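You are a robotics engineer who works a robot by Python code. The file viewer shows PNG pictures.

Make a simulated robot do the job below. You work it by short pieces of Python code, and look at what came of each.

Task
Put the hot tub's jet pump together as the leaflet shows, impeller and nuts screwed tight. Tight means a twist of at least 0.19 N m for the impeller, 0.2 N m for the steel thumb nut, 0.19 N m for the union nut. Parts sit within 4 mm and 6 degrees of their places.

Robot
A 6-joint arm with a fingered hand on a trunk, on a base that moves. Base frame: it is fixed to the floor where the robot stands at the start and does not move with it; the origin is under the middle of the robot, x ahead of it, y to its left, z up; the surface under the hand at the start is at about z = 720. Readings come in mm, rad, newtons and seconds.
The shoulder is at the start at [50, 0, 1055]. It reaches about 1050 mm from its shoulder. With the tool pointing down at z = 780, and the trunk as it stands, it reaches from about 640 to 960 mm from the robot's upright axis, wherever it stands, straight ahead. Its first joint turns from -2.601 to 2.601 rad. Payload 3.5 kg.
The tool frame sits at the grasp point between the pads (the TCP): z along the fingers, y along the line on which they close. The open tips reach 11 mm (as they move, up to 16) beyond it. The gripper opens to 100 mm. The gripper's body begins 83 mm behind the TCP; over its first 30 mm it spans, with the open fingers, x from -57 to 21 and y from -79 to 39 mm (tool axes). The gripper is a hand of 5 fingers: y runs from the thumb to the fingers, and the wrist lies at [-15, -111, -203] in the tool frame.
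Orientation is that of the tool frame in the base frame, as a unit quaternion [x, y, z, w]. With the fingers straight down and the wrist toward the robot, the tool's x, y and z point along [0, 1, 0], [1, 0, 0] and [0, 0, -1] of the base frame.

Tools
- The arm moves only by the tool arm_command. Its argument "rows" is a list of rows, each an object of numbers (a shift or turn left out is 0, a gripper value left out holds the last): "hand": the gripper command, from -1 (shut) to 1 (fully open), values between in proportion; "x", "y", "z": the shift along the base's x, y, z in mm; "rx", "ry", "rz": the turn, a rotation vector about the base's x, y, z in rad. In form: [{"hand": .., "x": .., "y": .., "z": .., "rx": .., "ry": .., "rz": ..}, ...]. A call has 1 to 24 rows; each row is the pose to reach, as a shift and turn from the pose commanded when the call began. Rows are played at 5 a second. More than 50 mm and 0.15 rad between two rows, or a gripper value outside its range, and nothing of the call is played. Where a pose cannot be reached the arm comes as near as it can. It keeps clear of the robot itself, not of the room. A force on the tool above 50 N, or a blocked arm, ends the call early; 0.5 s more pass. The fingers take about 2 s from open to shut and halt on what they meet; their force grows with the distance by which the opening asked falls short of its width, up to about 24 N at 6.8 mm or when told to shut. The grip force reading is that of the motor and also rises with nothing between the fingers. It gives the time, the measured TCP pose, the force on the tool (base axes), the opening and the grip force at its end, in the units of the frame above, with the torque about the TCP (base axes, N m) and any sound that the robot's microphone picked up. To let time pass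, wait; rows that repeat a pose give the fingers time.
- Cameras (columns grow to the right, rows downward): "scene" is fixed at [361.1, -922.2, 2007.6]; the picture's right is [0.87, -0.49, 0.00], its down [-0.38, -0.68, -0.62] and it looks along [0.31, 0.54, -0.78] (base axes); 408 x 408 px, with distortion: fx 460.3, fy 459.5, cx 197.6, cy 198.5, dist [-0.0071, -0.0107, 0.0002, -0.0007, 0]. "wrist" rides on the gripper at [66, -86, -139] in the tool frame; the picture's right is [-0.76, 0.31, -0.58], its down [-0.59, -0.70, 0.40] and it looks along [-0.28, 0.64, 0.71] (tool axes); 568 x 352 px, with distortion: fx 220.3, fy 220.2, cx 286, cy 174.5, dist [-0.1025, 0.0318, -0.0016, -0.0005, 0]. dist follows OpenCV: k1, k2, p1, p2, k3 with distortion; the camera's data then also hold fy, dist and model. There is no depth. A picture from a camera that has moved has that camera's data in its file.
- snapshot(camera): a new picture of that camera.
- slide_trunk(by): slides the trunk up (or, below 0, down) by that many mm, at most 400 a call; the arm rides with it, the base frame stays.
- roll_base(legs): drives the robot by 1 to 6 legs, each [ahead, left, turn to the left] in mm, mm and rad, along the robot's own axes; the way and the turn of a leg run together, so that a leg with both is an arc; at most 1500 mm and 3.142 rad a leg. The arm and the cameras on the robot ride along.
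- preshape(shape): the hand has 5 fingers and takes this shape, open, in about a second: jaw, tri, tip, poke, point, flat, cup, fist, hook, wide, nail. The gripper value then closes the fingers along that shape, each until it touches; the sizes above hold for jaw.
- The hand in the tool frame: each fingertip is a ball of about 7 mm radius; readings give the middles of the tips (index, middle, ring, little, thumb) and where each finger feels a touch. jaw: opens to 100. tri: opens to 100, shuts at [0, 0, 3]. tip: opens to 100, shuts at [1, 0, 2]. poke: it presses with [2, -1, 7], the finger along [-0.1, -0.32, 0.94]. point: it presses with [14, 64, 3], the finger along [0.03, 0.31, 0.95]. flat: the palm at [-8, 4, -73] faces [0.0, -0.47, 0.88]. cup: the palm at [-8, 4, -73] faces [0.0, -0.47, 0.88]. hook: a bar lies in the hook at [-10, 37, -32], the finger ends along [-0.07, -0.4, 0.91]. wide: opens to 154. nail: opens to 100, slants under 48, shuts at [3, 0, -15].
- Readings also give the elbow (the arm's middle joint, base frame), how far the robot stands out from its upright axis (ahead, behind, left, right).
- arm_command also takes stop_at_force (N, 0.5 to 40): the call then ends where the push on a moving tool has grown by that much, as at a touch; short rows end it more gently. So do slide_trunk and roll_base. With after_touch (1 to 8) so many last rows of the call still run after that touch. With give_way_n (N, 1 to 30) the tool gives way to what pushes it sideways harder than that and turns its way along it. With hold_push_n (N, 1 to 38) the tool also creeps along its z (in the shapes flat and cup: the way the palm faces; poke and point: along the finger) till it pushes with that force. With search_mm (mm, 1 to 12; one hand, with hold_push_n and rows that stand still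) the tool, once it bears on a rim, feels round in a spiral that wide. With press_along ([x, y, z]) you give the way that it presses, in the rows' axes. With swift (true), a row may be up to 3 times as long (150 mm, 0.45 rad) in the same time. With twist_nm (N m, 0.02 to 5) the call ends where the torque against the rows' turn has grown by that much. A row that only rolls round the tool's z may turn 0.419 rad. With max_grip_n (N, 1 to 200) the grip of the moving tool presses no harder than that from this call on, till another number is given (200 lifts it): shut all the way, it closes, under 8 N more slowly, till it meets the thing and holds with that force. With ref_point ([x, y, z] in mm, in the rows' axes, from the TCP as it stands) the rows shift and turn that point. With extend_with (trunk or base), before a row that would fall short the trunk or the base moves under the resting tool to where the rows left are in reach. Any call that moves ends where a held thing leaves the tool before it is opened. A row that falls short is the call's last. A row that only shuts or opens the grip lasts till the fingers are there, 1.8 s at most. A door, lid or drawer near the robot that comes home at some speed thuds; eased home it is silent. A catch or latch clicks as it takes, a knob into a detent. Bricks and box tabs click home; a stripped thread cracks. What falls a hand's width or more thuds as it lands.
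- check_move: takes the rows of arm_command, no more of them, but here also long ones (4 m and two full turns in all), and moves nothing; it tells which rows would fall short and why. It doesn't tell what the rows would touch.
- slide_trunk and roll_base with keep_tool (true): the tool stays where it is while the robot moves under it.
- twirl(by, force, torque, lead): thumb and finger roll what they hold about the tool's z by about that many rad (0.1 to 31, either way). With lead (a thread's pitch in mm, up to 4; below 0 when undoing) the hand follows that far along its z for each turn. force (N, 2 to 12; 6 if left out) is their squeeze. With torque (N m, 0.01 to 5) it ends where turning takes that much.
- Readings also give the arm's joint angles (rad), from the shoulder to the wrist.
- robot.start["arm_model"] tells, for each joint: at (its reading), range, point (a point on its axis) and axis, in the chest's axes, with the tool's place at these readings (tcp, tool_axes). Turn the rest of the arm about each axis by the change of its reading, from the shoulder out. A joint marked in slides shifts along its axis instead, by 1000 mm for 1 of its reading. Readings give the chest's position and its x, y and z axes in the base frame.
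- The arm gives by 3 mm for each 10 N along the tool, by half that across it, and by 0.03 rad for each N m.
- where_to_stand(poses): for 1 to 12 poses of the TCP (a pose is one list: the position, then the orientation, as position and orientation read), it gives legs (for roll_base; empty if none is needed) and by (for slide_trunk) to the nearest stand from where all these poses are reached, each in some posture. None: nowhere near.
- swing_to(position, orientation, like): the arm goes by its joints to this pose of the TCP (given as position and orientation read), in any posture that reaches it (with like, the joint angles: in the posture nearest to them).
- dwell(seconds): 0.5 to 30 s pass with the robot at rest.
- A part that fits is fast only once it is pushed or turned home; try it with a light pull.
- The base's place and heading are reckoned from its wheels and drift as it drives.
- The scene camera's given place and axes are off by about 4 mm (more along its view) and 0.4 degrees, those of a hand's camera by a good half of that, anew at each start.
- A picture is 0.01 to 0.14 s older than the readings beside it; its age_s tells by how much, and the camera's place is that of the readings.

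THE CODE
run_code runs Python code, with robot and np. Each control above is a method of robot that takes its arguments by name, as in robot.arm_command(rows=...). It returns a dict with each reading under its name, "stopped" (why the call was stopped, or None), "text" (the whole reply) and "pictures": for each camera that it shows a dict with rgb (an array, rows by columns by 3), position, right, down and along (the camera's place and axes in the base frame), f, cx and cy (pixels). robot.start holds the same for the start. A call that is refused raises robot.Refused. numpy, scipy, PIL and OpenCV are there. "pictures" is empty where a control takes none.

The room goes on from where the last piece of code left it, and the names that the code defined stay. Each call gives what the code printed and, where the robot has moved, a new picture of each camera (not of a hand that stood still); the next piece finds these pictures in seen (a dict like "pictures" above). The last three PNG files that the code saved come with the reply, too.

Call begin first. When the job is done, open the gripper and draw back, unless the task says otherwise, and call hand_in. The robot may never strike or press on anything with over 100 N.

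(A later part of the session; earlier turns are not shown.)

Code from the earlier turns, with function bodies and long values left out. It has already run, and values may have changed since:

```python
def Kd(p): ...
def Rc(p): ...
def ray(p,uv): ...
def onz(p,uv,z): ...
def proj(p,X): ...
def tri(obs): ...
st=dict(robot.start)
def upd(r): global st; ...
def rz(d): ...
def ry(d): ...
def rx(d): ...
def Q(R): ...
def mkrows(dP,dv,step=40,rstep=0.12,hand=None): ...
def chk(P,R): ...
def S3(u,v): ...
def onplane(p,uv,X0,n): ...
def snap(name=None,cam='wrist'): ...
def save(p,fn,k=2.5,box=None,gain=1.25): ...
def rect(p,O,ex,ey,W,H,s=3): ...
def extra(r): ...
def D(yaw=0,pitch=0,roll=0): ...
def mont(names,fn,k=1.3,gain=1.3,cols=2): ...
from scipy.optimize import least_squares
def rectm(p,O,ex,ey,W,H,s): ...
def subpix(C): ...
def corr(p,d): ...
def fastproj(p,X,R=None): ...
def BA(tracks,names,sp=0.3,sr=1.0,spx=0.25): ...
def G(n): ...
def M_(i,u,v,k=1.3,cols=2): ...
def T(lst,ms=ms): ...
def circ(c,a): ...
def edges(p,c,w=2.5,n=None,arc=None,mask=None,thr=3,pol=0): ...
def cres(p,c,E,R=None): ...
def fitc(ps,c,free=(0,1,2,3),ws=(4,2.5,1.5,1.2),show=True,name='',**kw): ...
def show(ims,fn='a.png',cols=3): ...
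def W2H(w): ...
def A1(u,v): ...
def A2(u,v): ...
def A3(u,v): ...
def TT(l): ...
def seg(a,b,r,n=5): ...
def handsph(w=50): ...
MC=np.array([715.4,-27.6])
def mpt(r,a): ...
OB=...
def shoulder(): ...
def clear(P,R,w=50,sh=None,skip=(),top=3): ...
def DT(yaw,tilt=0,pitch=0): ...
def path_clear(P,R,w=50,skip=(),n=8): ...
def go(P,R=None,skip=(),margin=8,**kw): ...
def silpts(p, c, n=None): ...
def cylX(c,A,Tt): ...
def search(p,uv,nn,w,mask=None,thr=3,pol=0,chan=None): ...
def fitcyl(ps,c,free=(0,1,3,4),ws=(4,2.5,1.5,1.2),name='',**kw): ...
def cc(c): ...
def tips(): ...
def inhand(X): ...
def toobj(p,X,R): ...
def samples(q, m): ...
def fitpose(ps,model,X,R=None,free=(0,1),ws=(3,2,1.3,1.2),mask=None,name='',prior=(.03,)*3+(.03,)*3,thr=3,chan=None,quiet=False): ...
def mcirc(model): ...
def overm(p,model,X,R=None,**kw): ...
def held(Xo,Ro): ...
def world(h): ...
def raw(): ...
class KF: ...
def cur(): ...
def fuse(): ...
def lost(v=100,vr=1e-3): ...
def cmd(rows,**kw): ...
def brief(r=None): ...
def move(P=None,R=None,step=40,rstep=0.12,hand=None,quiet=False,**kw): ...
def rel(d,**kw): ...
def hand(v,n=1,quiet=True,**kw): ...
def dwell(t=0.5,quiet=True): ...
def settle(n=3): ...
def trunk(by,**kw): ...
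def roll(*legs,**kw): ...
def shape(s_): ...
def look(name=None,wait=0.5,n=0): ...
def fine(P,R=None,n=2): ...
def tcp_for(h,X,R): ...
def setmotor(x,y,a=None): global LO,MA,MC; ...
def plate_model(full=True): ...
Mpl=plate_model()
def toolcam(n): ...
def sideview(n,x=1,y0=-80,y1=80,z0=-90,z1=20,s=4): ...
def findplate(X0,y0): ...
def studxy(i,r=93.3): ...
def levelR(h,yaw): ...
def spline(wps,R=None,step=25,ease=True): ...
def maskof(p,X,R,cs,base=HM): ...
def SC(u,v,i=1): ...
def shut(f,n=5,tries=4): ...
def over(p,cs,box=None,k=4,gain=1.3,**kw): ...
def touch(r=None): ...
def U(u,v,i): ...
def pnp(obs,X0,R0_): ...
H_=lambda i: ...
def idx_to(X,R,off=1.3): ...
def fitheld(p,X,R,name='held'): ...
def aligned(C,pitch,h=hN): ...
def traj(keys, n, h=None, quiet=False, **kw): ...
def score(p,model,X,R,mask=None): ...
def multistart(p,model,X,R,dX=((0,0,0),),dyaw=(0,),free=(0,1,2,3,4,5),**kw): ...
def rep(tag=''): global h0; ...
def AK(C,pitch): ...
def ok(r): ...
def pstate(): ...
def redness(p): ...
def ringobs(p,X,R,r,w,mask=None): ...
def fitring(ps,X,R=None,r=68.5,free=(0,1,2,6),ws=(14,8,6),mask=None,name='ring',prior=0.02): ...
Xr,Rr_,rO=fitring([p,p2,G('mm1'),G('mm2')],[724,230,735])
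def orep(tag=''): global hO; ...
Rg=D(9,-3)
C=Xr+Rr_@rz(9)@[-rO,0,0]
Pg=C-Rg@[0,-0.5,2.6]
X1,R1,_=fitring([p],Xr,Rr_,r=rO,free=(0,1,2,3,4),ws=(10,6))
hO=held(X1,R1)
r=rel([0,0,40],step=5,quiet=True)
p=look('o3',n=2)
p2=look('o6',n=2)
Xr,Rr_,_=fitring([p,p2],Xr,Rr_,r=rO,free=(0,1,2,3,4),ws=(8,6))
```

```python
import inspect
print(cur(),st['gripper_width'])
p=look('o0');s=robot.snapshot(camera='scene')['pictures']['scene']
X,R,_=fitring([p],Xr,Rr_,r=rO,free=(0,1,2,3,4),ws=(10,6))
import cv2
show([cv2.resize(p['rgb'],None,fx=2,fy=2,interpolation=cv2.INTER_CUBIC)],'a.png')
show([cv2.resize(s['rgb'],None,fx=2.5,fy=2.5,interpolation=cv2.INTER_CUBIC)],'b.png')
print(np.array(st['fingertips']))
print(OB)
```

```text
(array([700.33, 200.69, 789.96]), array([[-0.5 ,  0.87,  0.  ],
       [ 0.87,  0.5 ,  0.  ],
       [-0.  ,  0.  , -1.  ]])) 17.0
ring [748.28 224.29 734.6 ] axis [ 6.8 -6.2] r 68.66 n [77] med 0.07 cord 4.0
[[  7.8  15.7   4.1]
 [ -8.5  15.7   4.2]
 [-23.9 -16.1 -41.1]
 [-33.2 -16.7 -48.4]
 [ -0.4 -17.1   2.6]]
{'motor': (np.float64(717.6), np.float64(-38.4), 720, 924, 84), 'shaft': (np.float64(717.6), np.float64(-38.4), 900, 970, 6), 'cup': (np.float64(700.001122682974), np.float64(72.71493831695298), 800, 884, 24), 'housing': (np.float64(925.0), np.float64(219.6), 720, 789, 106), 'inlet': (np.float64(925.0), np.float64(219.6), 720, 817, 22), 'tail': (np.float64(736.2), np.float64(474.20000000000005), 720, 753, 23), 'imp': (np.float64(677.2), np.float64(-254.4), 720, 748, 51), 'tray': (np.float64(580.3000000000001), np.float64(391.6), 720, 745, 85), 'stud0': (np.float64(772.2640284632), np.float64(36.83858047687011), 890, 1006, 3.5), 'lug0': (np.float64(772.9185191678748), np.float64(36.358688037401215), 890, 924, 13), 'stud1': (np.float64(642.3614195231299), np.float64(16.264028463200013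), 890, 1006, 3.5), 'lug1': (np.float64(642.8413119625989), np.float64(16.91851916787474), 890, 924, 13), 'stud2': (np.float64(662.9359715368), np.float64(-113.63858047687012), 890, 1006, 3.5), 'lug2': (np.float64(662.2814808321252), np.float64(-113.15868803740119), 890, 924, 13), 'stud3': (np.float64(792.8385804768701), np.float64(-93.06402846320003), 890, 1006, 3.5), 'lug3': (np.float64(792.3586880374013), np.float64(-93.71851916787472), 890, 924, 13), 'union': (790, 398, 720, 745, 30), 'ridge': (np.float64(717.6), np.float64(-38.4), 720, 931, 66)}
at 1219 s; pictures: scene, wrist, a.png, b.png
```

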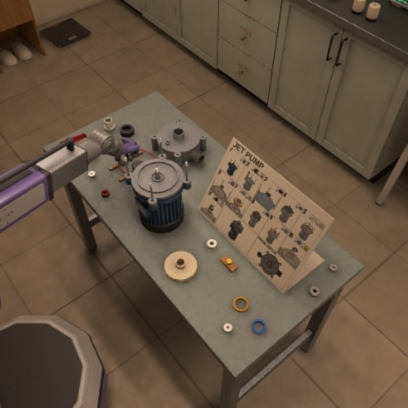

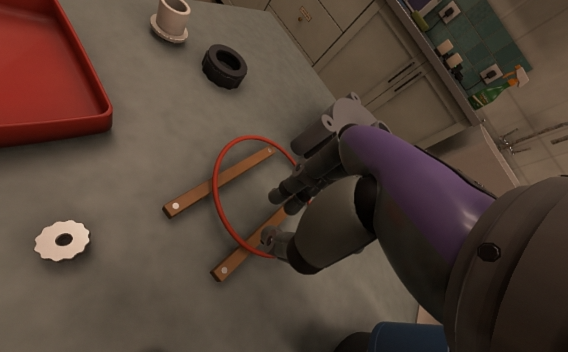

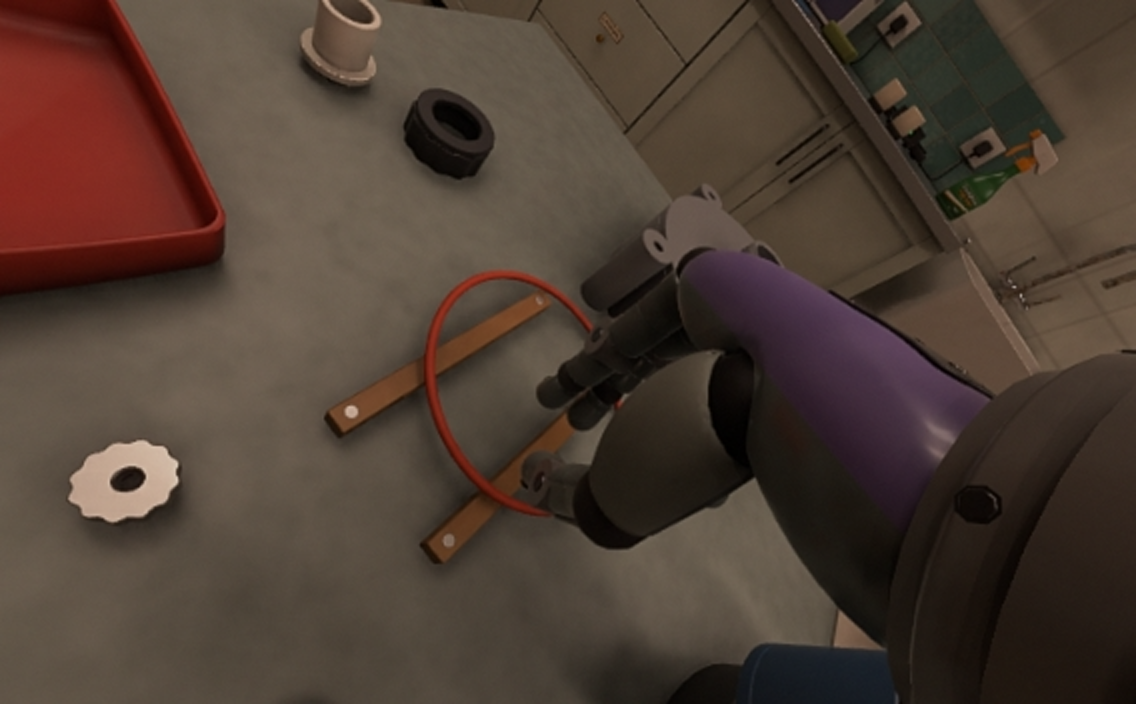

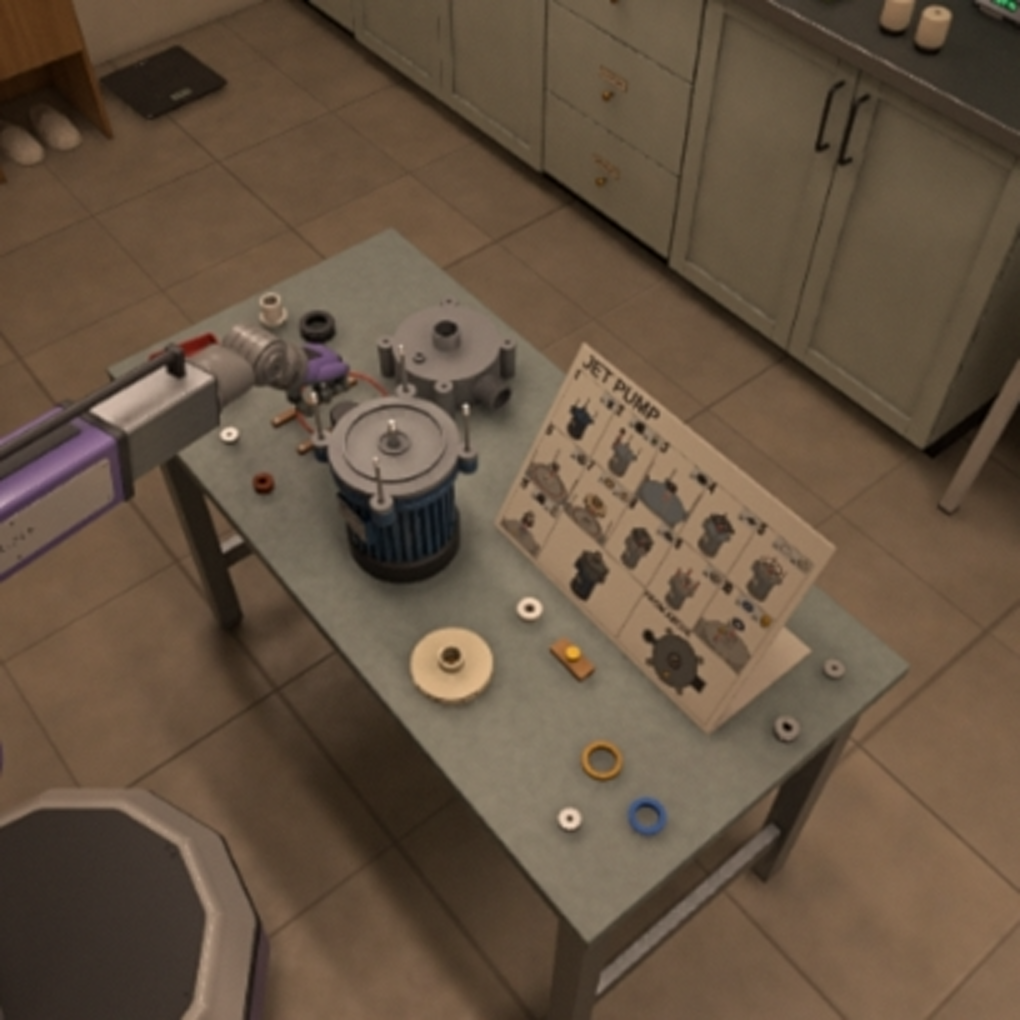

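```python
p0=p
def ringpt(X,R,a): return X+R@np.array([rO*np.cos(np.radians(a)),rO*np.sin(np.radians(a)),0])
def ringgrip(X,R,a,zt=1.0,yt=0.0):
    C=ringpt(X,R,a);y=(X-C)/np.linalg.norm(X-C);z=-R[:,2];x=np.cross(y,z);Rt=np.c_[x,y,z]
    return C-Rt@np.array([0,yt,zt]),Rt
print(Rr_)
Pg,Rg=ringgrip(Xr,Rr_,180)
print(Pg,Rg,clear(Pg,Rg,20))
hand(W2H(24),2)
go(Pg-Rg[:,2]*30,Rg)
p1=look('o1')
X,R,_=fitring([p0,p1],Xr,Rr_,r=rO,free=(0,1,2,3,4),ws=(10,6))
print([ringpt(X,R,a) for a in (0,90,180,270,315)])
print(np.array(st['fingertips']))
show([over(toobj(p1,X,R),[[0,0,0,rO]],size=800)],'a.png')
```

```text
[[ 0.99  0.01  0.11]
 [ 0.    0.99 -0.12]
 [-0.11  0.12  0.99]]
[681.27 224.47 741.59] [[ 0.01  0.99 -0.11]
 [ 0.99  0.    0.12]
 [ 0.12 -0.11 -0.99]] ([(21, 'table', 'hand'), (60, 'cup', 'hand'), (86, 'tray', 'hand')], 'L', 629, 'wr', 46)
P [684.4 220.7 771.2] ypr [0.1 6.3 6.7] F [-0.3, 0.4, -1.0] M [-0.02, 0.01, 0.02] w 20.9 g 0.0 stops so far: 1
ring [748.74 224.53 733.8 ] axis [ 6.5 -6.5] r 68.66 n [77, 72] med 0.12 cord 4.1
[array([816.96, 224.7 , 725.98]), array([749.46, 292.75, 741.5 ]), array([680.53, 224.36, 741.62]), array([748.03, 156.3 , 726.09]), array([796.48, 176.4 , 722.82])]
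[[  7.9  19.2   3.1]
 [ -8.7  18.    3.6]
 [-23.9 -16.1 -41.1]
 [-33.2 -16.7 -48.4]
 [ -0.5 -19.8   2.6]]
at 1222 s; pictures: scene, wrist, a.png
```

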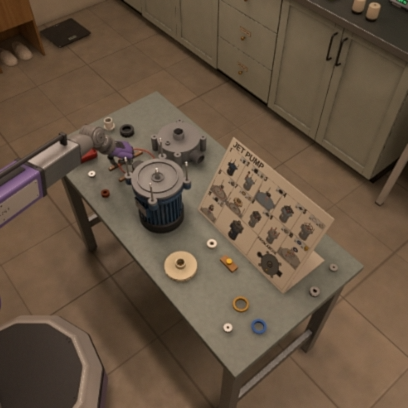

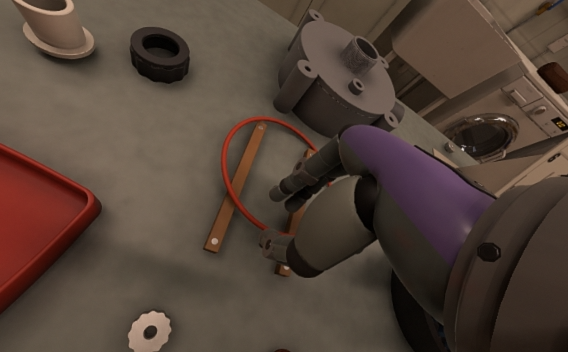

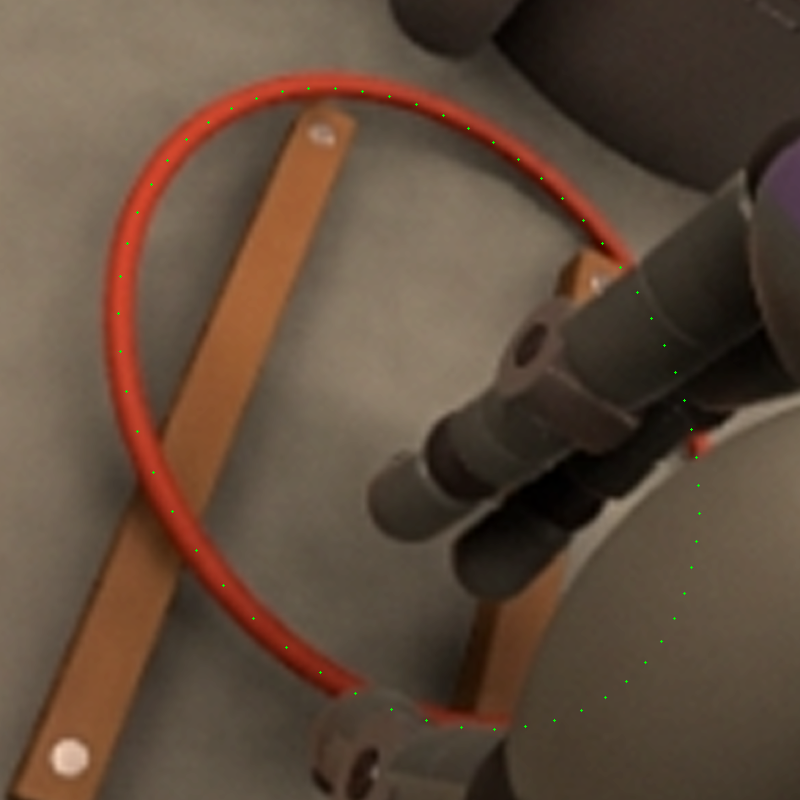

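```python
Xr,Rr_=X,R
Pg,Rg=ringgrip(Xr,Rr_,180,zt=0.8,yt=-0.5)
r=move(Pg,Rg,step=10,stop_at_force=3)
p2=look('o2');X,R,_=fitring([p2],Xr,Rr_,r=rO,free=(0,1,2,3,4),ws=(10,6))
hO=held(X,R);print('cord in tool',cur()[1].T@(ringpt(X,R,180)-cur()[0]))
r=hand(W2H(12),3,quiet=False);print(np.array(st['fingertips'])[[0,1,4]],touch())
r=hand(W2H(8.5),3,quiet=False);print(np.array(st['fingertips'])[[0,1,4]],touch())
p3=orep('c1')
show([over(p,[[*Pg,12]],size=500) for p in (p2,p3)],'a.png')
```

```text
P [681.3 224.3 742.2] ypr [0.1 6.6 6.5] F [0.7, -0.8, -0.3] M [0.04, 0.01, 0.01] w 20.9 g 0.0 stops so far: 1
ring [749.21 225.18 733.51] axis [ 6.2 -6.7] r 68.66 n [73] med 0.08 cord 4.2
cord in tool [ 0.51 -0.37  1.17]
P [681.6 224.4 741.9] ypr [0.  6.6 6.5] F [0.3, -0.5, 0.3] M [0.02, -0.02, 0.01] w 11.9 g 0.1 mean force: [-0.11, -0.04, 0.15] | stops so far: 1
[[  9.9  13.2   3.2]
 [ -9.4  12.5   4.1]
 [  0.7 -15.    3.2]] 
P [681.6 224.4 741.9] ypr [0.  6.6 6.5] F [0.5, 0.2, 0.2] M [-0.03, 0.03, 0.01] w 9.1 g 3.0 mean force: [0.11, -0.2, 0.04] | touch: [[9.3, 6.0, 2.4], [-8.0, 3.8, 1.5], -, -, [1.2, -1.2, 1.3]] | stops so far: 1
[[ 7.2 11.5  3.5]
 [-7.7  8.9  3.5]
 [ 1.  -5.3  1.1]] [[9.3, 6.0, 2.4], [-8.0, 3.8, 1.5], -, -, [1.2, -1.2, 1.3]]
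c1 [752.56 217.66 730.02] axis [ 5. -7.] r 68.66 n [70] med 0.11 cord 4.3
    [-7.12 71.8   2.79] 7.7 0.0
at 1227 s; pictures: scene, wrist, a.png
```

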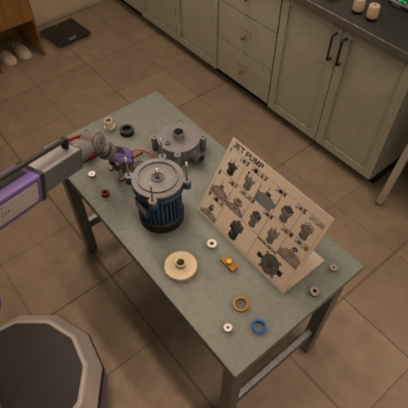

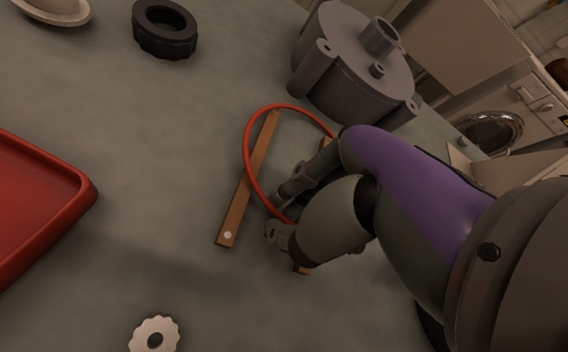

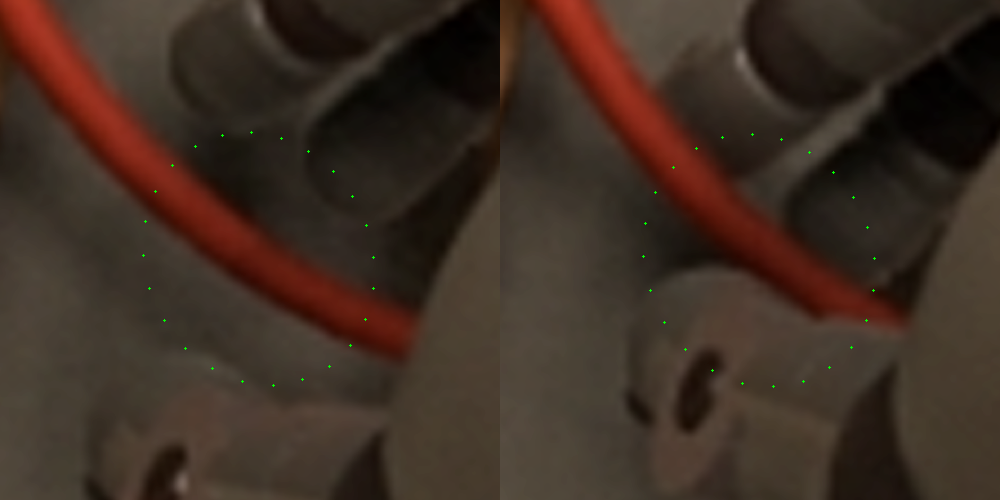

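```python
print(st['text'])
r=hand(W2H(3.5),3,quiet=False);print(np.array(st['fingertips'])[[0,1,4]],touch())
p3=orep('c2');print(np.array(st['fingertips'])[[0,1,4]])
X,R=world(hO)
show([over(p3,[[*Pg,12]],size=500),over(toobj(p3,X,R),[[0,0,0,rO]],size=500)],'a.png')
```

```text
time: 1227.0
position: [682.2, 224.5, 741.3]
orientation: [0.708, 0.702, -0.002, -0.081]
ft_force: [-0.3, 0.1, 0.6]
mean force: [-0.32, 0.46, 0.0]
moment: [-0.01, 0.03, 0.01]
gripper_width: 7.7
grip_force: 0.0
shape: tri
fingertips: [[8.4, 11.9, 2.9], [-9.3, 10.2, 3.1], [-23.8, -16.5, -41.2], [-33.0, -16.3, -49.8], [0.7, -8.3, 1.4]]
joint angles: [-0.553, 1.304, 0.0, 0.15, -0.257, -0.812, 0.717]
elbow: [511.7, 136.0, 982.0]
trunk travel left (down, up): [-617.0, 93.0]
robot x, y, heading: [24.0, -127.4, -0.014]
stands out: [705.0, 349.0, 425.0, 310.0]
chest position: [24.4, -125.3, 1121.8]
chest axes: [[0.9999, -0.0102, -0.0007], [0.0102, 0.9999, -0.0014], [0.0007, 0.0014, 1.0]]
stops so far: 1
P [681.6 224.4 741.9] ypr [0.  6.6 6.5] F [-0.2, 0.0, -0.7] M [0.03, -0.02, -0.01] w 4.0 g 5.7 mean force: [0.11, -0.03, 0.18] | touch: [[8.6, 4.2, 0.9], [-9.4, 2.5, 1.1], -, -, [0.6, -2.4, 1.2]] | stops so far: 1
[[ 8.3  8.   1.2]
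 [-9.6  7.9  3.3]
 [ 0.2 -8.2  2. ]] [[8.6, 4.2, 0.9], [-9.4, 2.5, 1.1], -, -, [0.6, -2.4, 1.2]]
c2 [753.28 222.63 730.58] axis [ 5.9 -6.4] r 68.66 n [71] med 0.12 cord 4.3
    [-2.11 72.45  2.71] 6.1 5.8 [[7.9, 4.1, 0.9], [-9.6, 3.2, 1.2], -, -, [1.9, -2.0, 1.3]]
[[ 8.3 10.3  2.6]
 [-9.5  8.6  3. ]
 [ 0.2 -8.2  2. ]]
at 1229 s; pictures: scene, wrist, a.png
```

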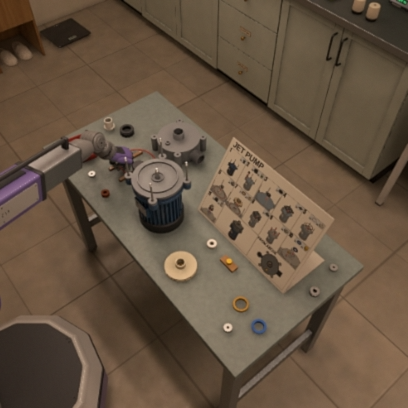

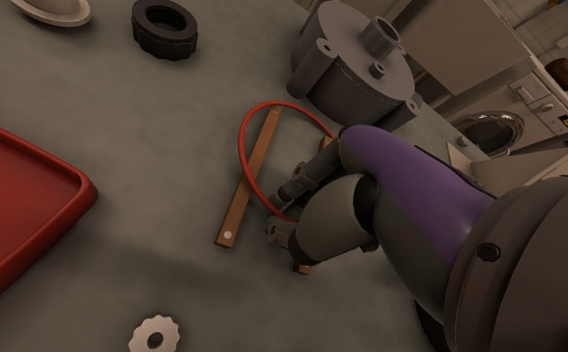

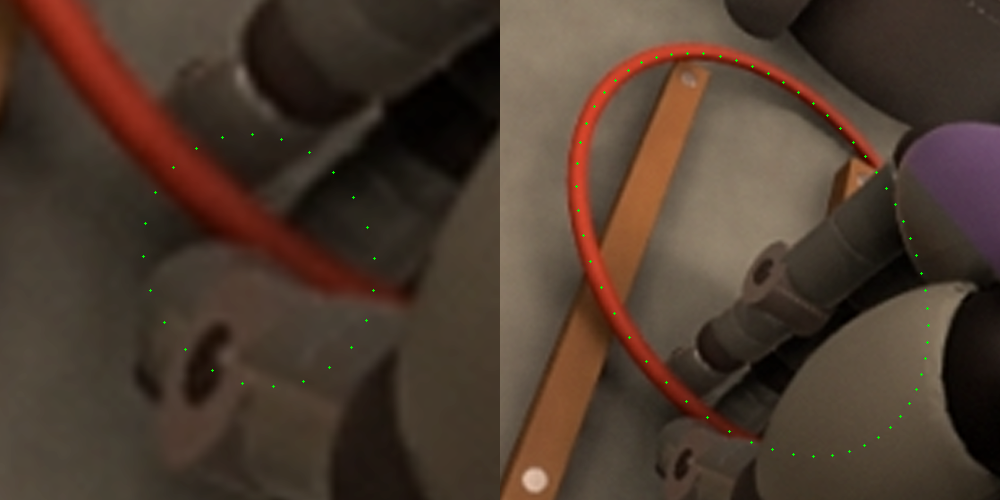

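```python
ps=[]
for dz in (8,12,15):
    r=rel([0,0,dz],step=4,quiet=True)
    if r['stopped']: break
    ps.append(orep(dz))
X,R=world(hO);print([ringpt(X,R,a) for a in (0,90,180,270)])
show([p['rgb'] for p in ps[-2:]],'a.png')
```

```text
8 [750.04 223.05 737.79] axis [11.4 -5.6] r 68.66 n [69] med 0.11 cord 4.1
    [-2.16 69.53  3.89] 2.5 2.0 [[8.9, 3.5, -0.7], [-8.9, 2.8, -0.2], -, -, [1.2, -2.5, -1.8]]
12 [749.67 226.17 748.56] axis [15.8  2. ] r 68.66 n [73] med 0.12 cord 4.0
    [ 0.92 69.52  5.61] 1.4 10.8 [[9.8, 2.6, -2.9], [-8.1, 2.5, -4.3], -, -, [1.0, -0.6, -3.9]]
15 [746.26 230.38 756.15] axis [21.8  3.1] r 68.66 n [74] med 0.09 cord 3.9
    [ 4.37 66.9  13.86] 0.1 0.1 
[array([809.74, 227.59, 730.11]), array([747.44, 298.89, 751.68]), array([682.79, 233.17, 782.19]), array([745.09, 161.87, 760.62])]
at 1234 s; pictures: scene, wrist, a.png
```

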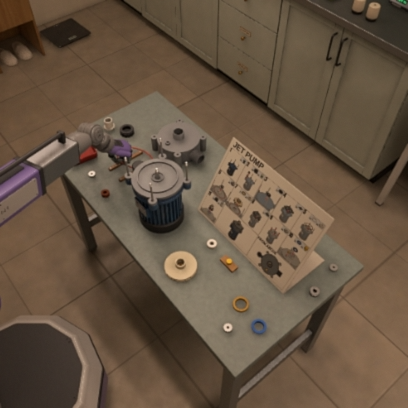

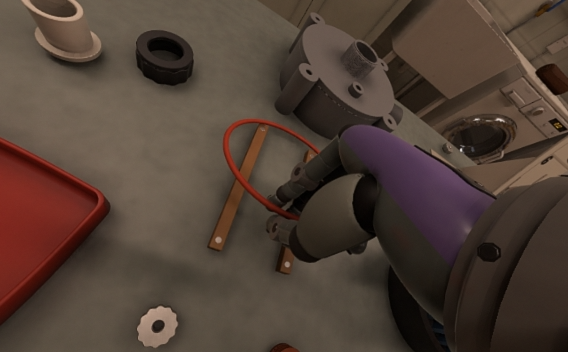

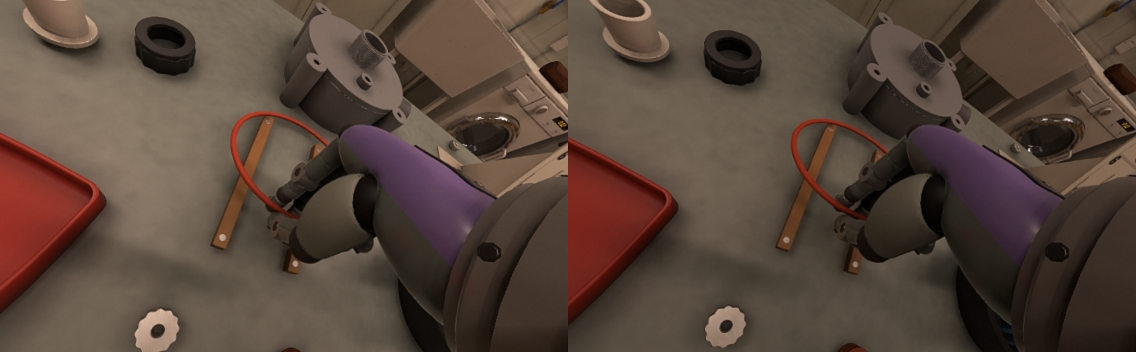

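```python
print(Mpl);print(np.array(st['fingertips'])[[0,1,4]],st['gripper_width'])
r=spline([[692,226,800],[706,226,818]],D(0,3,2),step=5)
p=look('h1');print(np.array(st['fingertips'])[[0,1,4]],st['gripper_width'],touch())
def hangguess(tilt,yaw=None,ct=(0,0,-5)):
    P,R=cur();C=P+R@np.array(ct,float);yaw=np.degrees(np.arctan2(R[1,1],R[0,1])) if yaw is None else yaw
    Rr=rz(yaw)@ry(tilt);return C+Rr@np.array([rO,0,0]),Rr
X,R,_=fitring([p],*hangguess(42),r=rO,free=(0,1,2,3,4),ws=(25,16,10,6));hO=held(X,R)
print([ringpt(X,R,a) for a in (0,90,180,270)])
show([over(toobj(p,X,R),[[0,0,0,rO]],size=700)],'a.png')
```

```text
[('c', 0, 0, 15.5, 62.1, 'far', 1), ('c', 0, 0, 15.5, 65, 'near', -1), ('c', np.float64(65.97306268470489), np.float64(65.97306268470487), 8.4, 4, None, 1), ('c', np.float64(-65.97306268470487), np.float64(65.97306268470489), 8.4, 4, None, 1), ('c', np.float64(-65.9730626847049), np.float64(-65.97306268470487), 8.4, 4, None, 1), ('c', np.float64(65.97306268470487), np.float64(-65.9730626847049), 8.4, 4, None, 1)]
[[ 9.1  8.   2.5]
 [-9.3  5.8  3.9]
 [-0.7 -7.1  3.4]] 0.1
P [681.8 224.2 777.6] ypr [-0.1  6.7  6.4] F [-0.3, -0.2, -0.2] M [0.02, 0.01, 0.02] w 3.6 g 0.1 stops so far: 1 | stopped in row 2: the held thing left the tool; the commanded pose is now the measured one
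[[ 9.2  9.9  2.9]
 [-8.7  8.8  3.5]
 [-1.4 -9.5  3.4]] 3.6 
ring [745.58 230.11 755.77] axis [20.5  2.8] r 68.66 n [75] med 0.07 cord 4.0
[array([809.7 , 227.89, 731.32]), array([746.45, 298.65, 751.81]), array([681.45, 232.33, 780.21]), array([744.71, 161.56, 759.72])]
at 1235 s; pictures: scene, wrist, a.png
```

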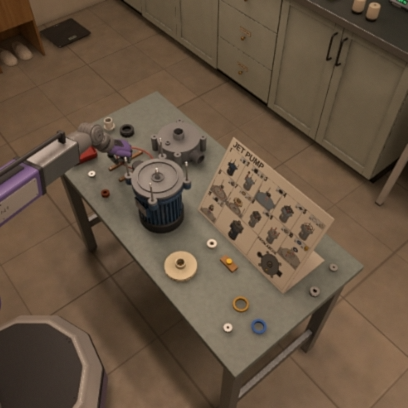

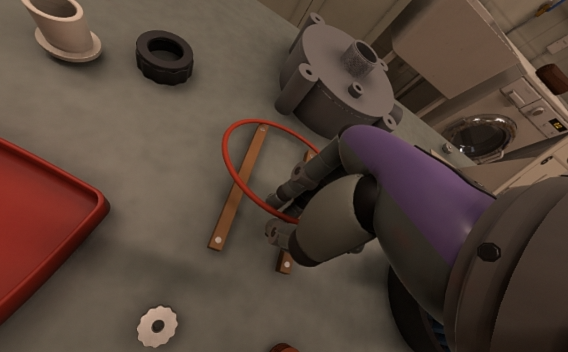

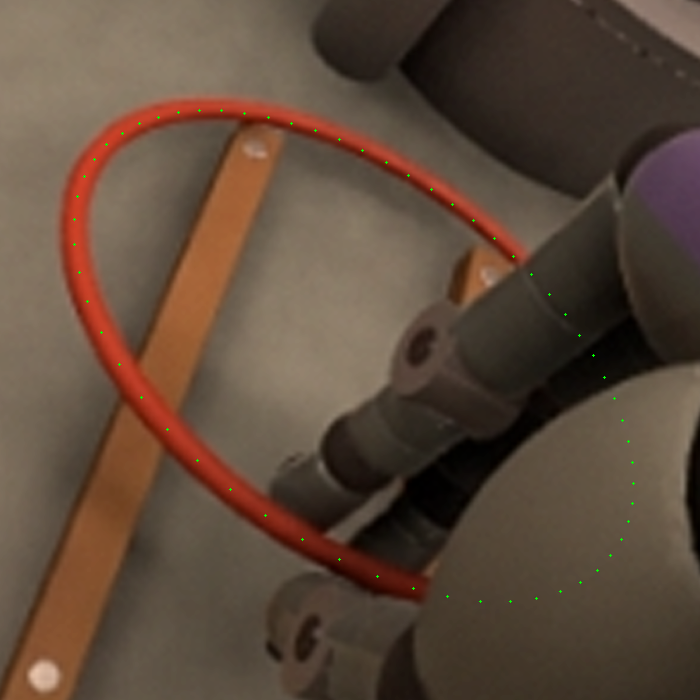

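```python
for i in range(2):
    r=hand(-1,3,quiet=False,max_grip_n=4);print(np.array(st['fingertips'])[[0,1,4]])
p=orep('cage');print(np.array(st['fingertips'])[[0,1,4]])
X,R=world(hO);print('cord',cur()[1].T@(ringpt(X,R,180)-cur()[0]))
show([over(toobj(p,X,R),[[0,0,0,rO]],size=700)],'a.png')
```

```text
P [681.8 224.1 777.6] ypr [-0.1  6.7  6.4] F [0.3, -0.1, 0.2] M [0.0, -0.01, -0.01] w 2.2 g 3.7 mean force: [-0.12, -0.07, 0.02] | touch: [[9.3, 1.1, -1.1], [-8.6, 3.3, -2.8], -, -, [0.9, -3.5, -2.1]] | stops so far: 1
[[ 8.4  6.   2.4]
 [-9.6  5.6  2.7]
 [-0.1 -6.6  1.1]]
P [681.8 224.1 777.6] ypr [-0.1  6.7  6.4] F [0.2, 1.0, -0.2] M [0.0, -0.02, 0.0] w 2.3 g 3.7 mean force: [-0.01, 0.07, -0.21] | touch: [[9.0, 0.9, -1.2], [-8.8, 2.8, -3.6], -, -, [1.0, -2.5, -2.9]] | stops so far: 1
[[ 8.4  6.   2.4]
 [-9.6  5.6  2.7]
 [-0.1 -6.6  1.1]]
cage [747.1  230.43 754.47] axis [20.8  3.3] r 68.66 n [75] med 0.11 cord 4.0
    [ 4.75 67.5  15.94] 2.3 3.5 [[8.7, 1.0, -0.4], [-9.6, 2.8, -2.5], -, -, [0.7, -3.2, -2.6]]
[[ 8.4  6.   2.4]
 [-9.6  5.6  2.7]
 [-0.1 -6.6  1.1]]
cord [ 8.96  1.04 -0.81]
at 1238 s; pictures: scene, wrist, a.png
```

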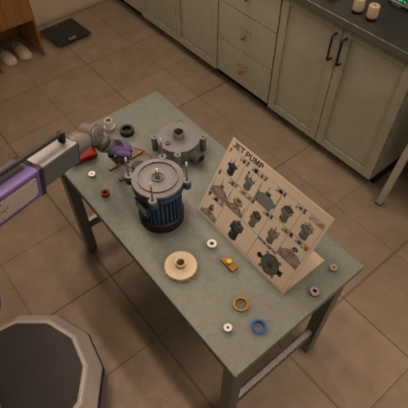

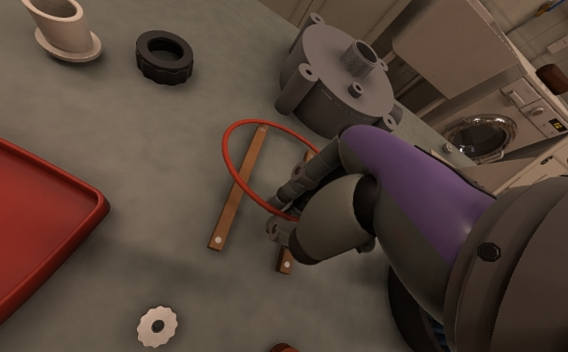

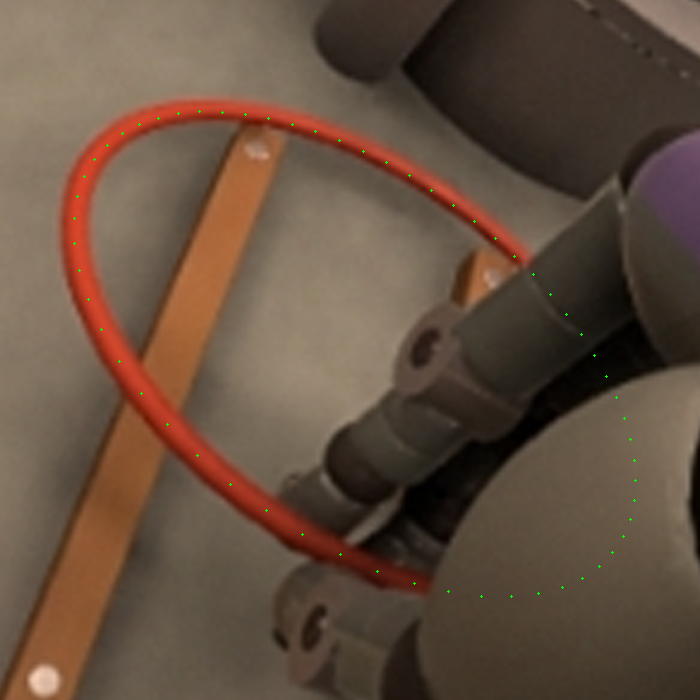

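```python
ps=[]
for d in ([3,0,12],[5,0,15],[8,0,18]):
    r=rel(d,step=4,quiet=True)
    p=look('oo');X,R,_=fitring([p],*world(hO),r=rO,free=(0,1,2,3,4),ws=(25,16,10,6));hO=held(X,R);ps.append(p)
    print('   ',hO[0],st['gripper_width'],st['grip_force'],touch(),'low',min(ringpt(X,R,a)[2] for a in range(0,360,10)).round(1))
    if r['stopped']: break
show([over(toobj(p,X,R),[[0,0,0,rO]],size=700)],'a.png')
```

```text
ring [748.04 230.25 760.66] axis [25.5  4.9] r 68.66 n [76] med 0.12 cord 4.0
    [ 3.97 66.02 22.18] 2.4 4.4 [[9.0, 1.7, -1.9], [-9.2, 3.4, -2.6], -, -, [0.6, -2.3, -2.4]] low 729.6
ring [749.35 230.03 768.19] axis [31.3  6.2] r 68.66 n [75] med 0.08 cord 3.9
    [ 3.08 62.91 30.08] 1.4 3.8 [[8.7, 2.0, -2.6], [-9.2, 3.3, -3.2], -, -, [1.2, -2.4, -1.6]] low 730.0
ring [750.73 230.3  773.16] axis [39.2  7.1] r 68.66 n [76] med 0.11 cord 4.0
    [ 1.94 58.3  43.58] 1.4 4.0 [[9.5, 2.0, -3.3], [-9.7, 3.7, -4.3], -, -, [0.4, -2.6, -3.2]] low 725.4
at 1243 s; pictures: scene, wrist, a.png
```

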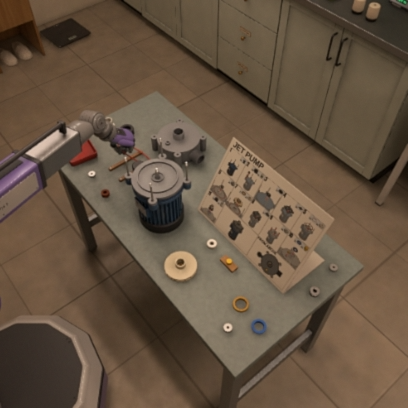

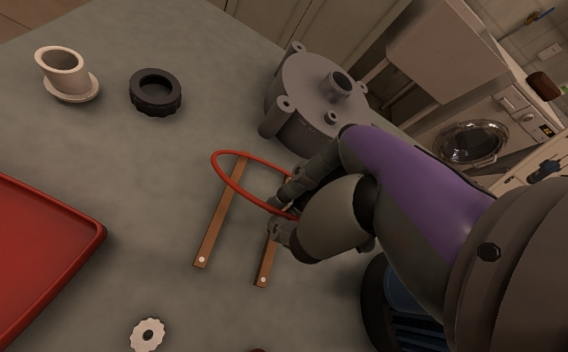

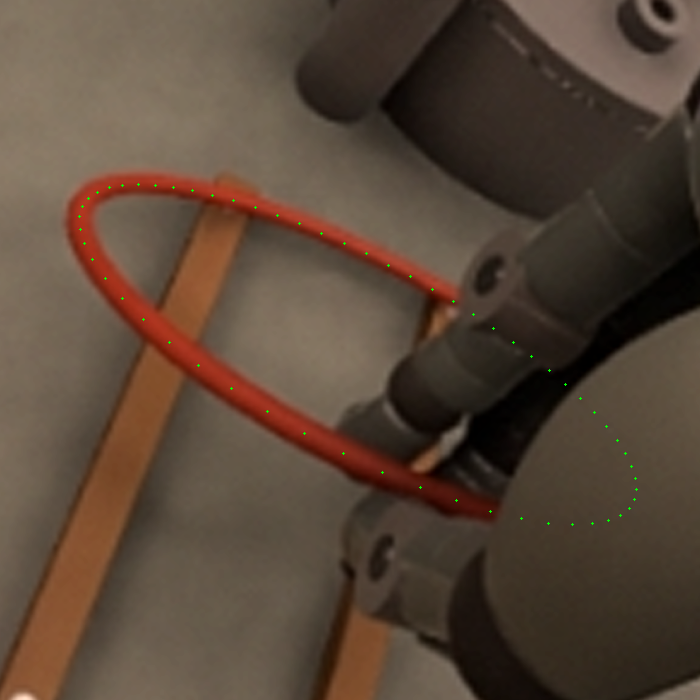

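```python
ps=[]
for W,tl in (([714,225,845],52),([732,226,868],65),([740,226,895],75)):
    r=spline([W],D(0),step=5)
    p=look('oo');X,R,_=fitring([p],*hangguess(tl,ct=(0,0,-2.5)),r=rO,free=(0,1,2,3,4),ws=(25,16,10,6));hO=held(X,R);ps.append(over(toobj(p,X,R),[[0,0,0,rO]],size=500))
    print('   ',hO[0],st['gripper_width'],st['grip_force'],touch(),'low',min(ringpt(X,R,a)[2] for a in range(0,360,10)).round(1))
    if r['stopped']: break
show(ps,'a.png')
```

```text
P [714.  225.2 844.9] ypr [-0. -0.  0.] F [-0.2, -0.3, -0.6] M [-0.03, -0.03, 0.0] w 0.7 g 4.2 touch: [[8.1, 1.3, -2.3], [-8.5, 3.0, -3.5], -, -, [0.2, -1.9, -3.3]] | stops so far: 1
ring [747.73 223.93 789.3 ] axis [49.5 12.1] r 68.66 n [73] med 0.11 cord 5.4
    [-1.4  33.76 55.59] 0.7 4.0 [[8.0, 0.7, -2.6], [-7.9, 2.9, -3.0], -, -, [-0.3, -1.7, -2.8]] low 728.5
P [732.  226.1 867.8] ypr [-0.  0.  0.] F [0.2, -0.5, 0.1] M [0.0, 0.02, -0.03] w 0.0 g 4.4 touch: [[7.4, 1.5, -3.6], -, -, -, [-2.1, -1.1, -1.6]] | stops so far: 1
ring [749.85 217.67 802.27] axis [54.9 13.1] r 68.66 n [63] med 0.08 cord 4.8
    [-8.53 17.76 65.45] 0.0 4.1 [[7.1, 1.6, -3.9], -, -, -, -] low 734.7
P [740.  225.9 895. ] ypr [-0. -0.  0.] F [0.4, 0.6, -0.5] M [-0.02, -0.02, 0.0] w 0.1 g 4.1 touch: [[7.4, 0.8, -2.4], -, -, -, -] | stops so far: 1
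ring [758.38 219.05 836.62] axis [56.2  7.1] r 68.66 n [6] med 0.08 cord 5.0
    [-6.79 18.36 58.37] 0.1 4.3 [[6.3, 0.8, -3.5], -, -, -, -] low 768.9
at 1251 s; pictures: scene, wrist, a.png
```

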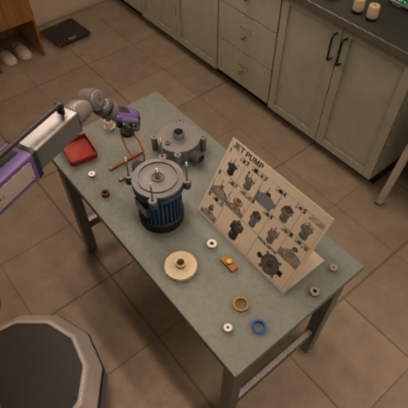

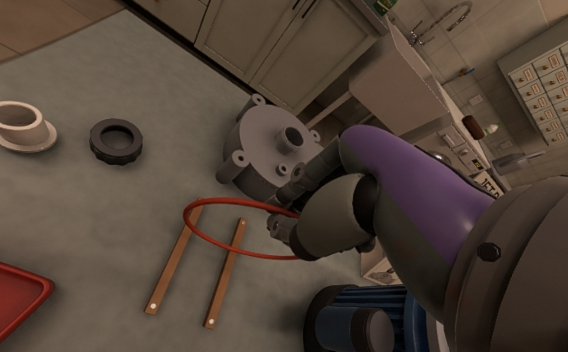

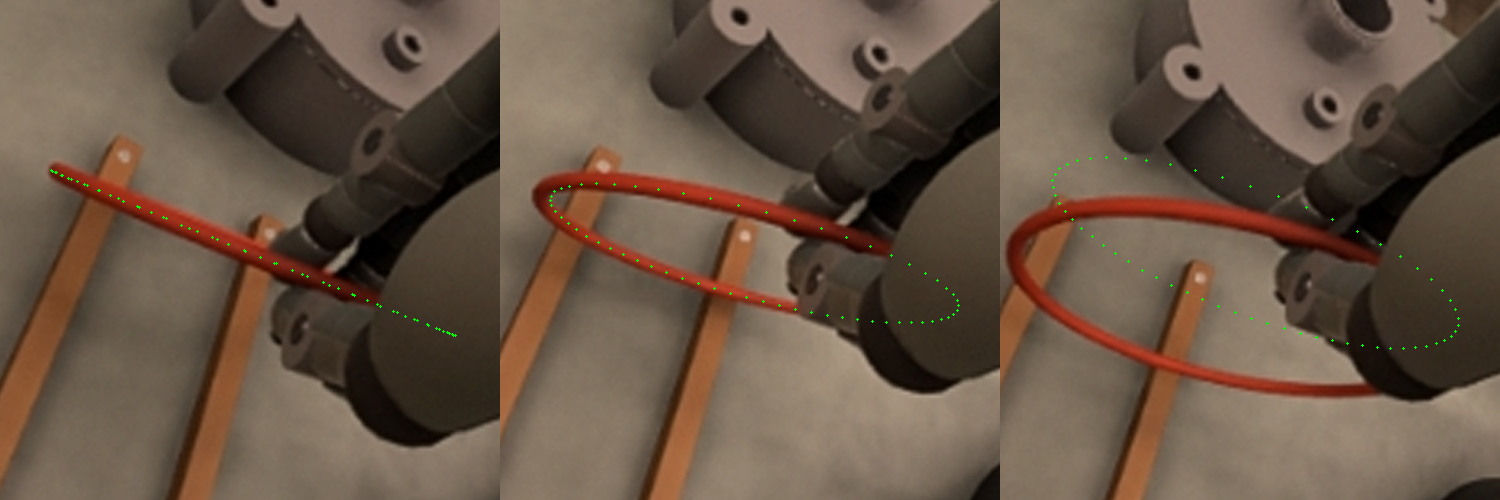

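```python
def redmap(p):
    a=p['rgb'].astype(float);return cv2.GaussianBlur(np.clip((a[...,0]-1.6*np.maximum(a[...,1],a[...,2]))/(a.sum(2)/3+10),0,.6),(0,0),1.5)
def hangfit(p,tilts=range(0,110,3),name='hang'):
    rm=redmap(p);P,R=cur();y0=np.degrees(np.arctan2(R[1,1],R[0,1]));C=P+R@np.array([0,0,-3.]);best=[]
    th=np.linspace(0,6.283,72,endpoint=False);c=np.c_[rO*(1+np.cos(th)),rO*np.sin(th),0*th];RC=Rc(p)
    for t in tilts:
        for y in range(-30,31,3):
            for ro in (-12,-6,0,6,12):
                Rr=rz(y0+y)@rx(ro)@ry(t);uv=fastproj(p,C+c@Rr.T,RC).round().astype(int)
                k=(uv[:,0]>=0)&(uv[:,0]<568)&(uv[:,1]>=0)&(uv[:,1]<352);pts=np.unique(uv[k]//3,axis=0)*3+1;pts=pts[(pts[:,0]<568)&(pts[:,1]<352)]
                best.append((rm[uv[k,1],uv[k,0]].sum()*len(pts)/max(1,k.sum()),t,y,ro))
    s_,t,y,ro=max(best);Rr=rz(y0+y)@rx(ro)@ry(t)
    X,R,_=fitring([p],C+Rr@[rO,0,0],Rr,r=rO,free=(0,1,2,3,4),ws=(12,8,6),name=name)
    n=R[:,2];dn=np.array([0,0,-1.])+n[2]*n;dn/=np.linalg.norm(dn)
    print('  tilt',np.degrees(np.arccos(n[2])).round(1),'az',np.degrees(np.arctan2(n[1],n[0])).round(1),'low',X+rO*dn,'top',X-rO*dn,'TCP',cur()[0],'w',st['gripper_width'],st['grip_force'])
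    return X,R
X,R=hangfit(p);hO=held(X,R);print(hO[0])
show([over(toobj(p,X,R),[[0,0,0,rO]],size=600)],'a.png')
al=-11.5;u=np.array([np.cos(np.radians(al)),np.sin(np.radians(al)),0]);MC3=np.array([*MC,0])
for P in (MC3+70*u+[0,0,1160],MC3+70*u+[0,0,1062],MC3-60*u+[0,0,972],MC3-68*u+[0,0,940]):
    print(P,clear(P,D(al),2,skip=('motor','ridge')),chk(P,D(al))['text'][:200])
```

```text
hang [787.2  219.61 834.81] axis [40.1  8.4] r 68.66 n [2] med 0.03 cord 2.3
  tilt 45.6 az 11.8 low [834.24 229.46 785.76] top [740.16 209.77 883.85] TCP [740.   225.78 894.99] w 0.1 4.3
[-6.23 47.18 60.19]
[ 786.19  -52.36 1160.  ] ([(159, 'stud3', 'hand'), (177, 'stud0', 'hand'), (198, 'stud2', 'hand')], 'L', 653, 'wr', 76) every row is in reach
fingertips at the last pose, as now bent (base frame): [[792.0, -44.0, 1158.0], [789.0, -62.0, 1157.0], [763.0, -71.0, 1210.0], [763.0, -80.0, 1218.0], [781.0, -51.0, 1158.0]]
[ 786.19  -52.36 1062.  ] ([(64, 'stud3', 'hand'), (99, 'stud0', 'hand'), (107, 'shaft', 'hand')], 'L', 623, 'wr', 68) every row is in reach
fingertips at the last pose, as now bent (base frame): [[792.0, -44.0, 1060.0], [789.0, -62.0, 1059.0], [763.0, -71.0, 1112.0], [763.0, -80.0, 1120.0], [781.0, -51.0, 1060.0]]
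[658.8  -26.44 972.  ] ([(12, 'stud1', 'hand'), (31, 'stud2', 'hand'), (36, 'shaft', 'hand')], 'L', 488, 'wr', 63) every row is in reach
fingertips at the last pose, as now bent (base frame): [[665.0, -18.0, 970.0], [661.0, -36.0, 969.0], [635.0, -45.0, 1022.0], [635.0, -54.0, 1030.0], [653.0, -25.0, 970.0]]
[650.97 -24.84 940.  ] ([(12, 'stud1', 'hand'), (23, 'shaft', 'hand'), (26, 'stud2', 'hand')], 'L', 479, 'wr', 59) would fall short: row 7 (row 7: joint 3 at its end (1 is at the shoulder); short by 10.0 mm and 0.0 rad; the last pose is in reach with the trunk moved by -50.0 mm; with extend_with the robot looks fo
at 1251 s; pictures: scene, wrist, a.png
```

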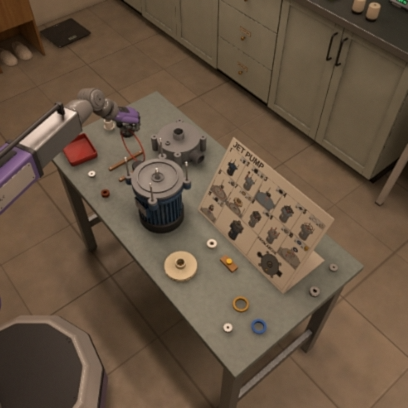

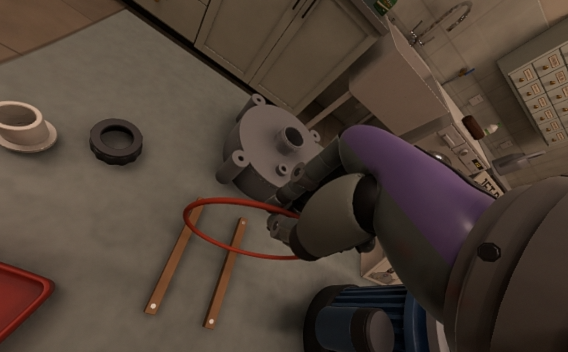

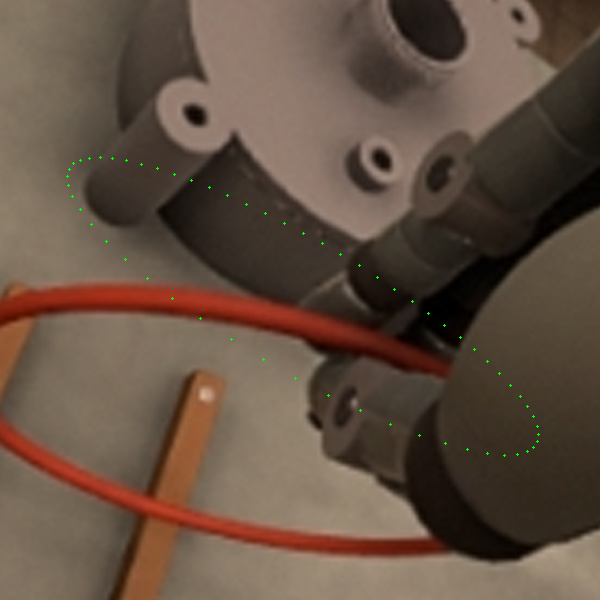

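```python
from scipy.spatial import cKDTree
def redpix(p):
    a=p['rgb'].astype(float);m=((a[...,0]>2.0*a[...,1])&(a[...,0]>2.2*a[...,2])&(a[...,0]>45)).astype(np.uint8)
    fat=cv2.dilate(cv2.erode(m,np.ones((13,13),np.uint8)),np.ones((29,29),np.uint8));m=m*(1-fat)
    n,lab,stt,_=cv2.connectedComponentsWithStats(m);k=[i for i in range(1,n) if stt[i,4]>40 and max(stt[i,2],stt[i,3])>25]
    v,u_=np.nonzero(np.isin(lab,k));return np.c_[u_,v].astype(float)
def hangfit(p,name='hang',tilts=(10,35,65,90),pin=True):
    px=redpix(p);px=px[::max(1,len(px)//250)];P,R=cur();y0=np.degrees(np.arctan2(R[1,1],R[0,1]));C=P+R@np.array([0,0,-3.])
    th=np.linspace(0,6.283,500,endpoint=False);c=np.c_[rO*(1+np.cos(th)),rO*np.sin(th),0*th];RC=Rc(p)
    def pose(x): return C+x[3:6],rz(y0+x[1])@ry(x[0])@rz(x[2])
    def f(x):
        Cc,Rr=pose(x);return np.r_[cKDTree(fastproj(p,Cc+c@Rr.T,RC)).query(px)[0],x[3:6]*1.0]
    sols=[least_squares(f,[t,y,0,0,0,0],loss='soft_l1',f_scale=3,diff_step=None,x_scale=1,max_nfev=30) for t in tilts for y in (-15,15)]
    s_=min(sols,key=lambda s:s.cost);Cc,Rr=pose(s_.x);X0=Cc+Rr@[rO,0,0]
    X,R,_=fitring([p],X0,Rr,r=rO,free=(0,1,2,3,4),ws=(8,6),name=name,prior=.1)
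    n=R[:,2];dn=np.array([0,0,-1.])+n[2]*n;dn/=np.linalg.norm(dn)
    print('  cost',round(s_.cost/len(px),2),'tilt',np.degrees(np.arccos(n[2])).round(1),'az',np.degrees(np.arctan2(n[1],n[0])).round(1),'low',X+rO*dn,'top',X-rO*dn,'TCP',cur()[0],'w',st['gripper_width'],st['grip_force'])
    return X,R
X,R=hangfit(p);hO=held(X,R);print(hO[0])
show([over(toobj(p,X,R),[[0,0,0,rO]],size=600)],'a.png')
print(shoulder(),st['chest position'])
```

```text
hang [740.39 217.16 835.98] axis [56.3 10.8] r 68.66 n [85] med 0.1 cord 4.0
  cost 1.1 tilt 91.3 az 10.8 low [738.86 216.87 767.33] top [741.91 217.45 904.63] TCP [740.   225.78 894.99] w 0.1 4.3
[-8.68  0.37 59.  ]
[  73.5  -125.8  1121.76] [24.5, -125.3, 1121.8]
at 1251 s; pictures: a.png
```

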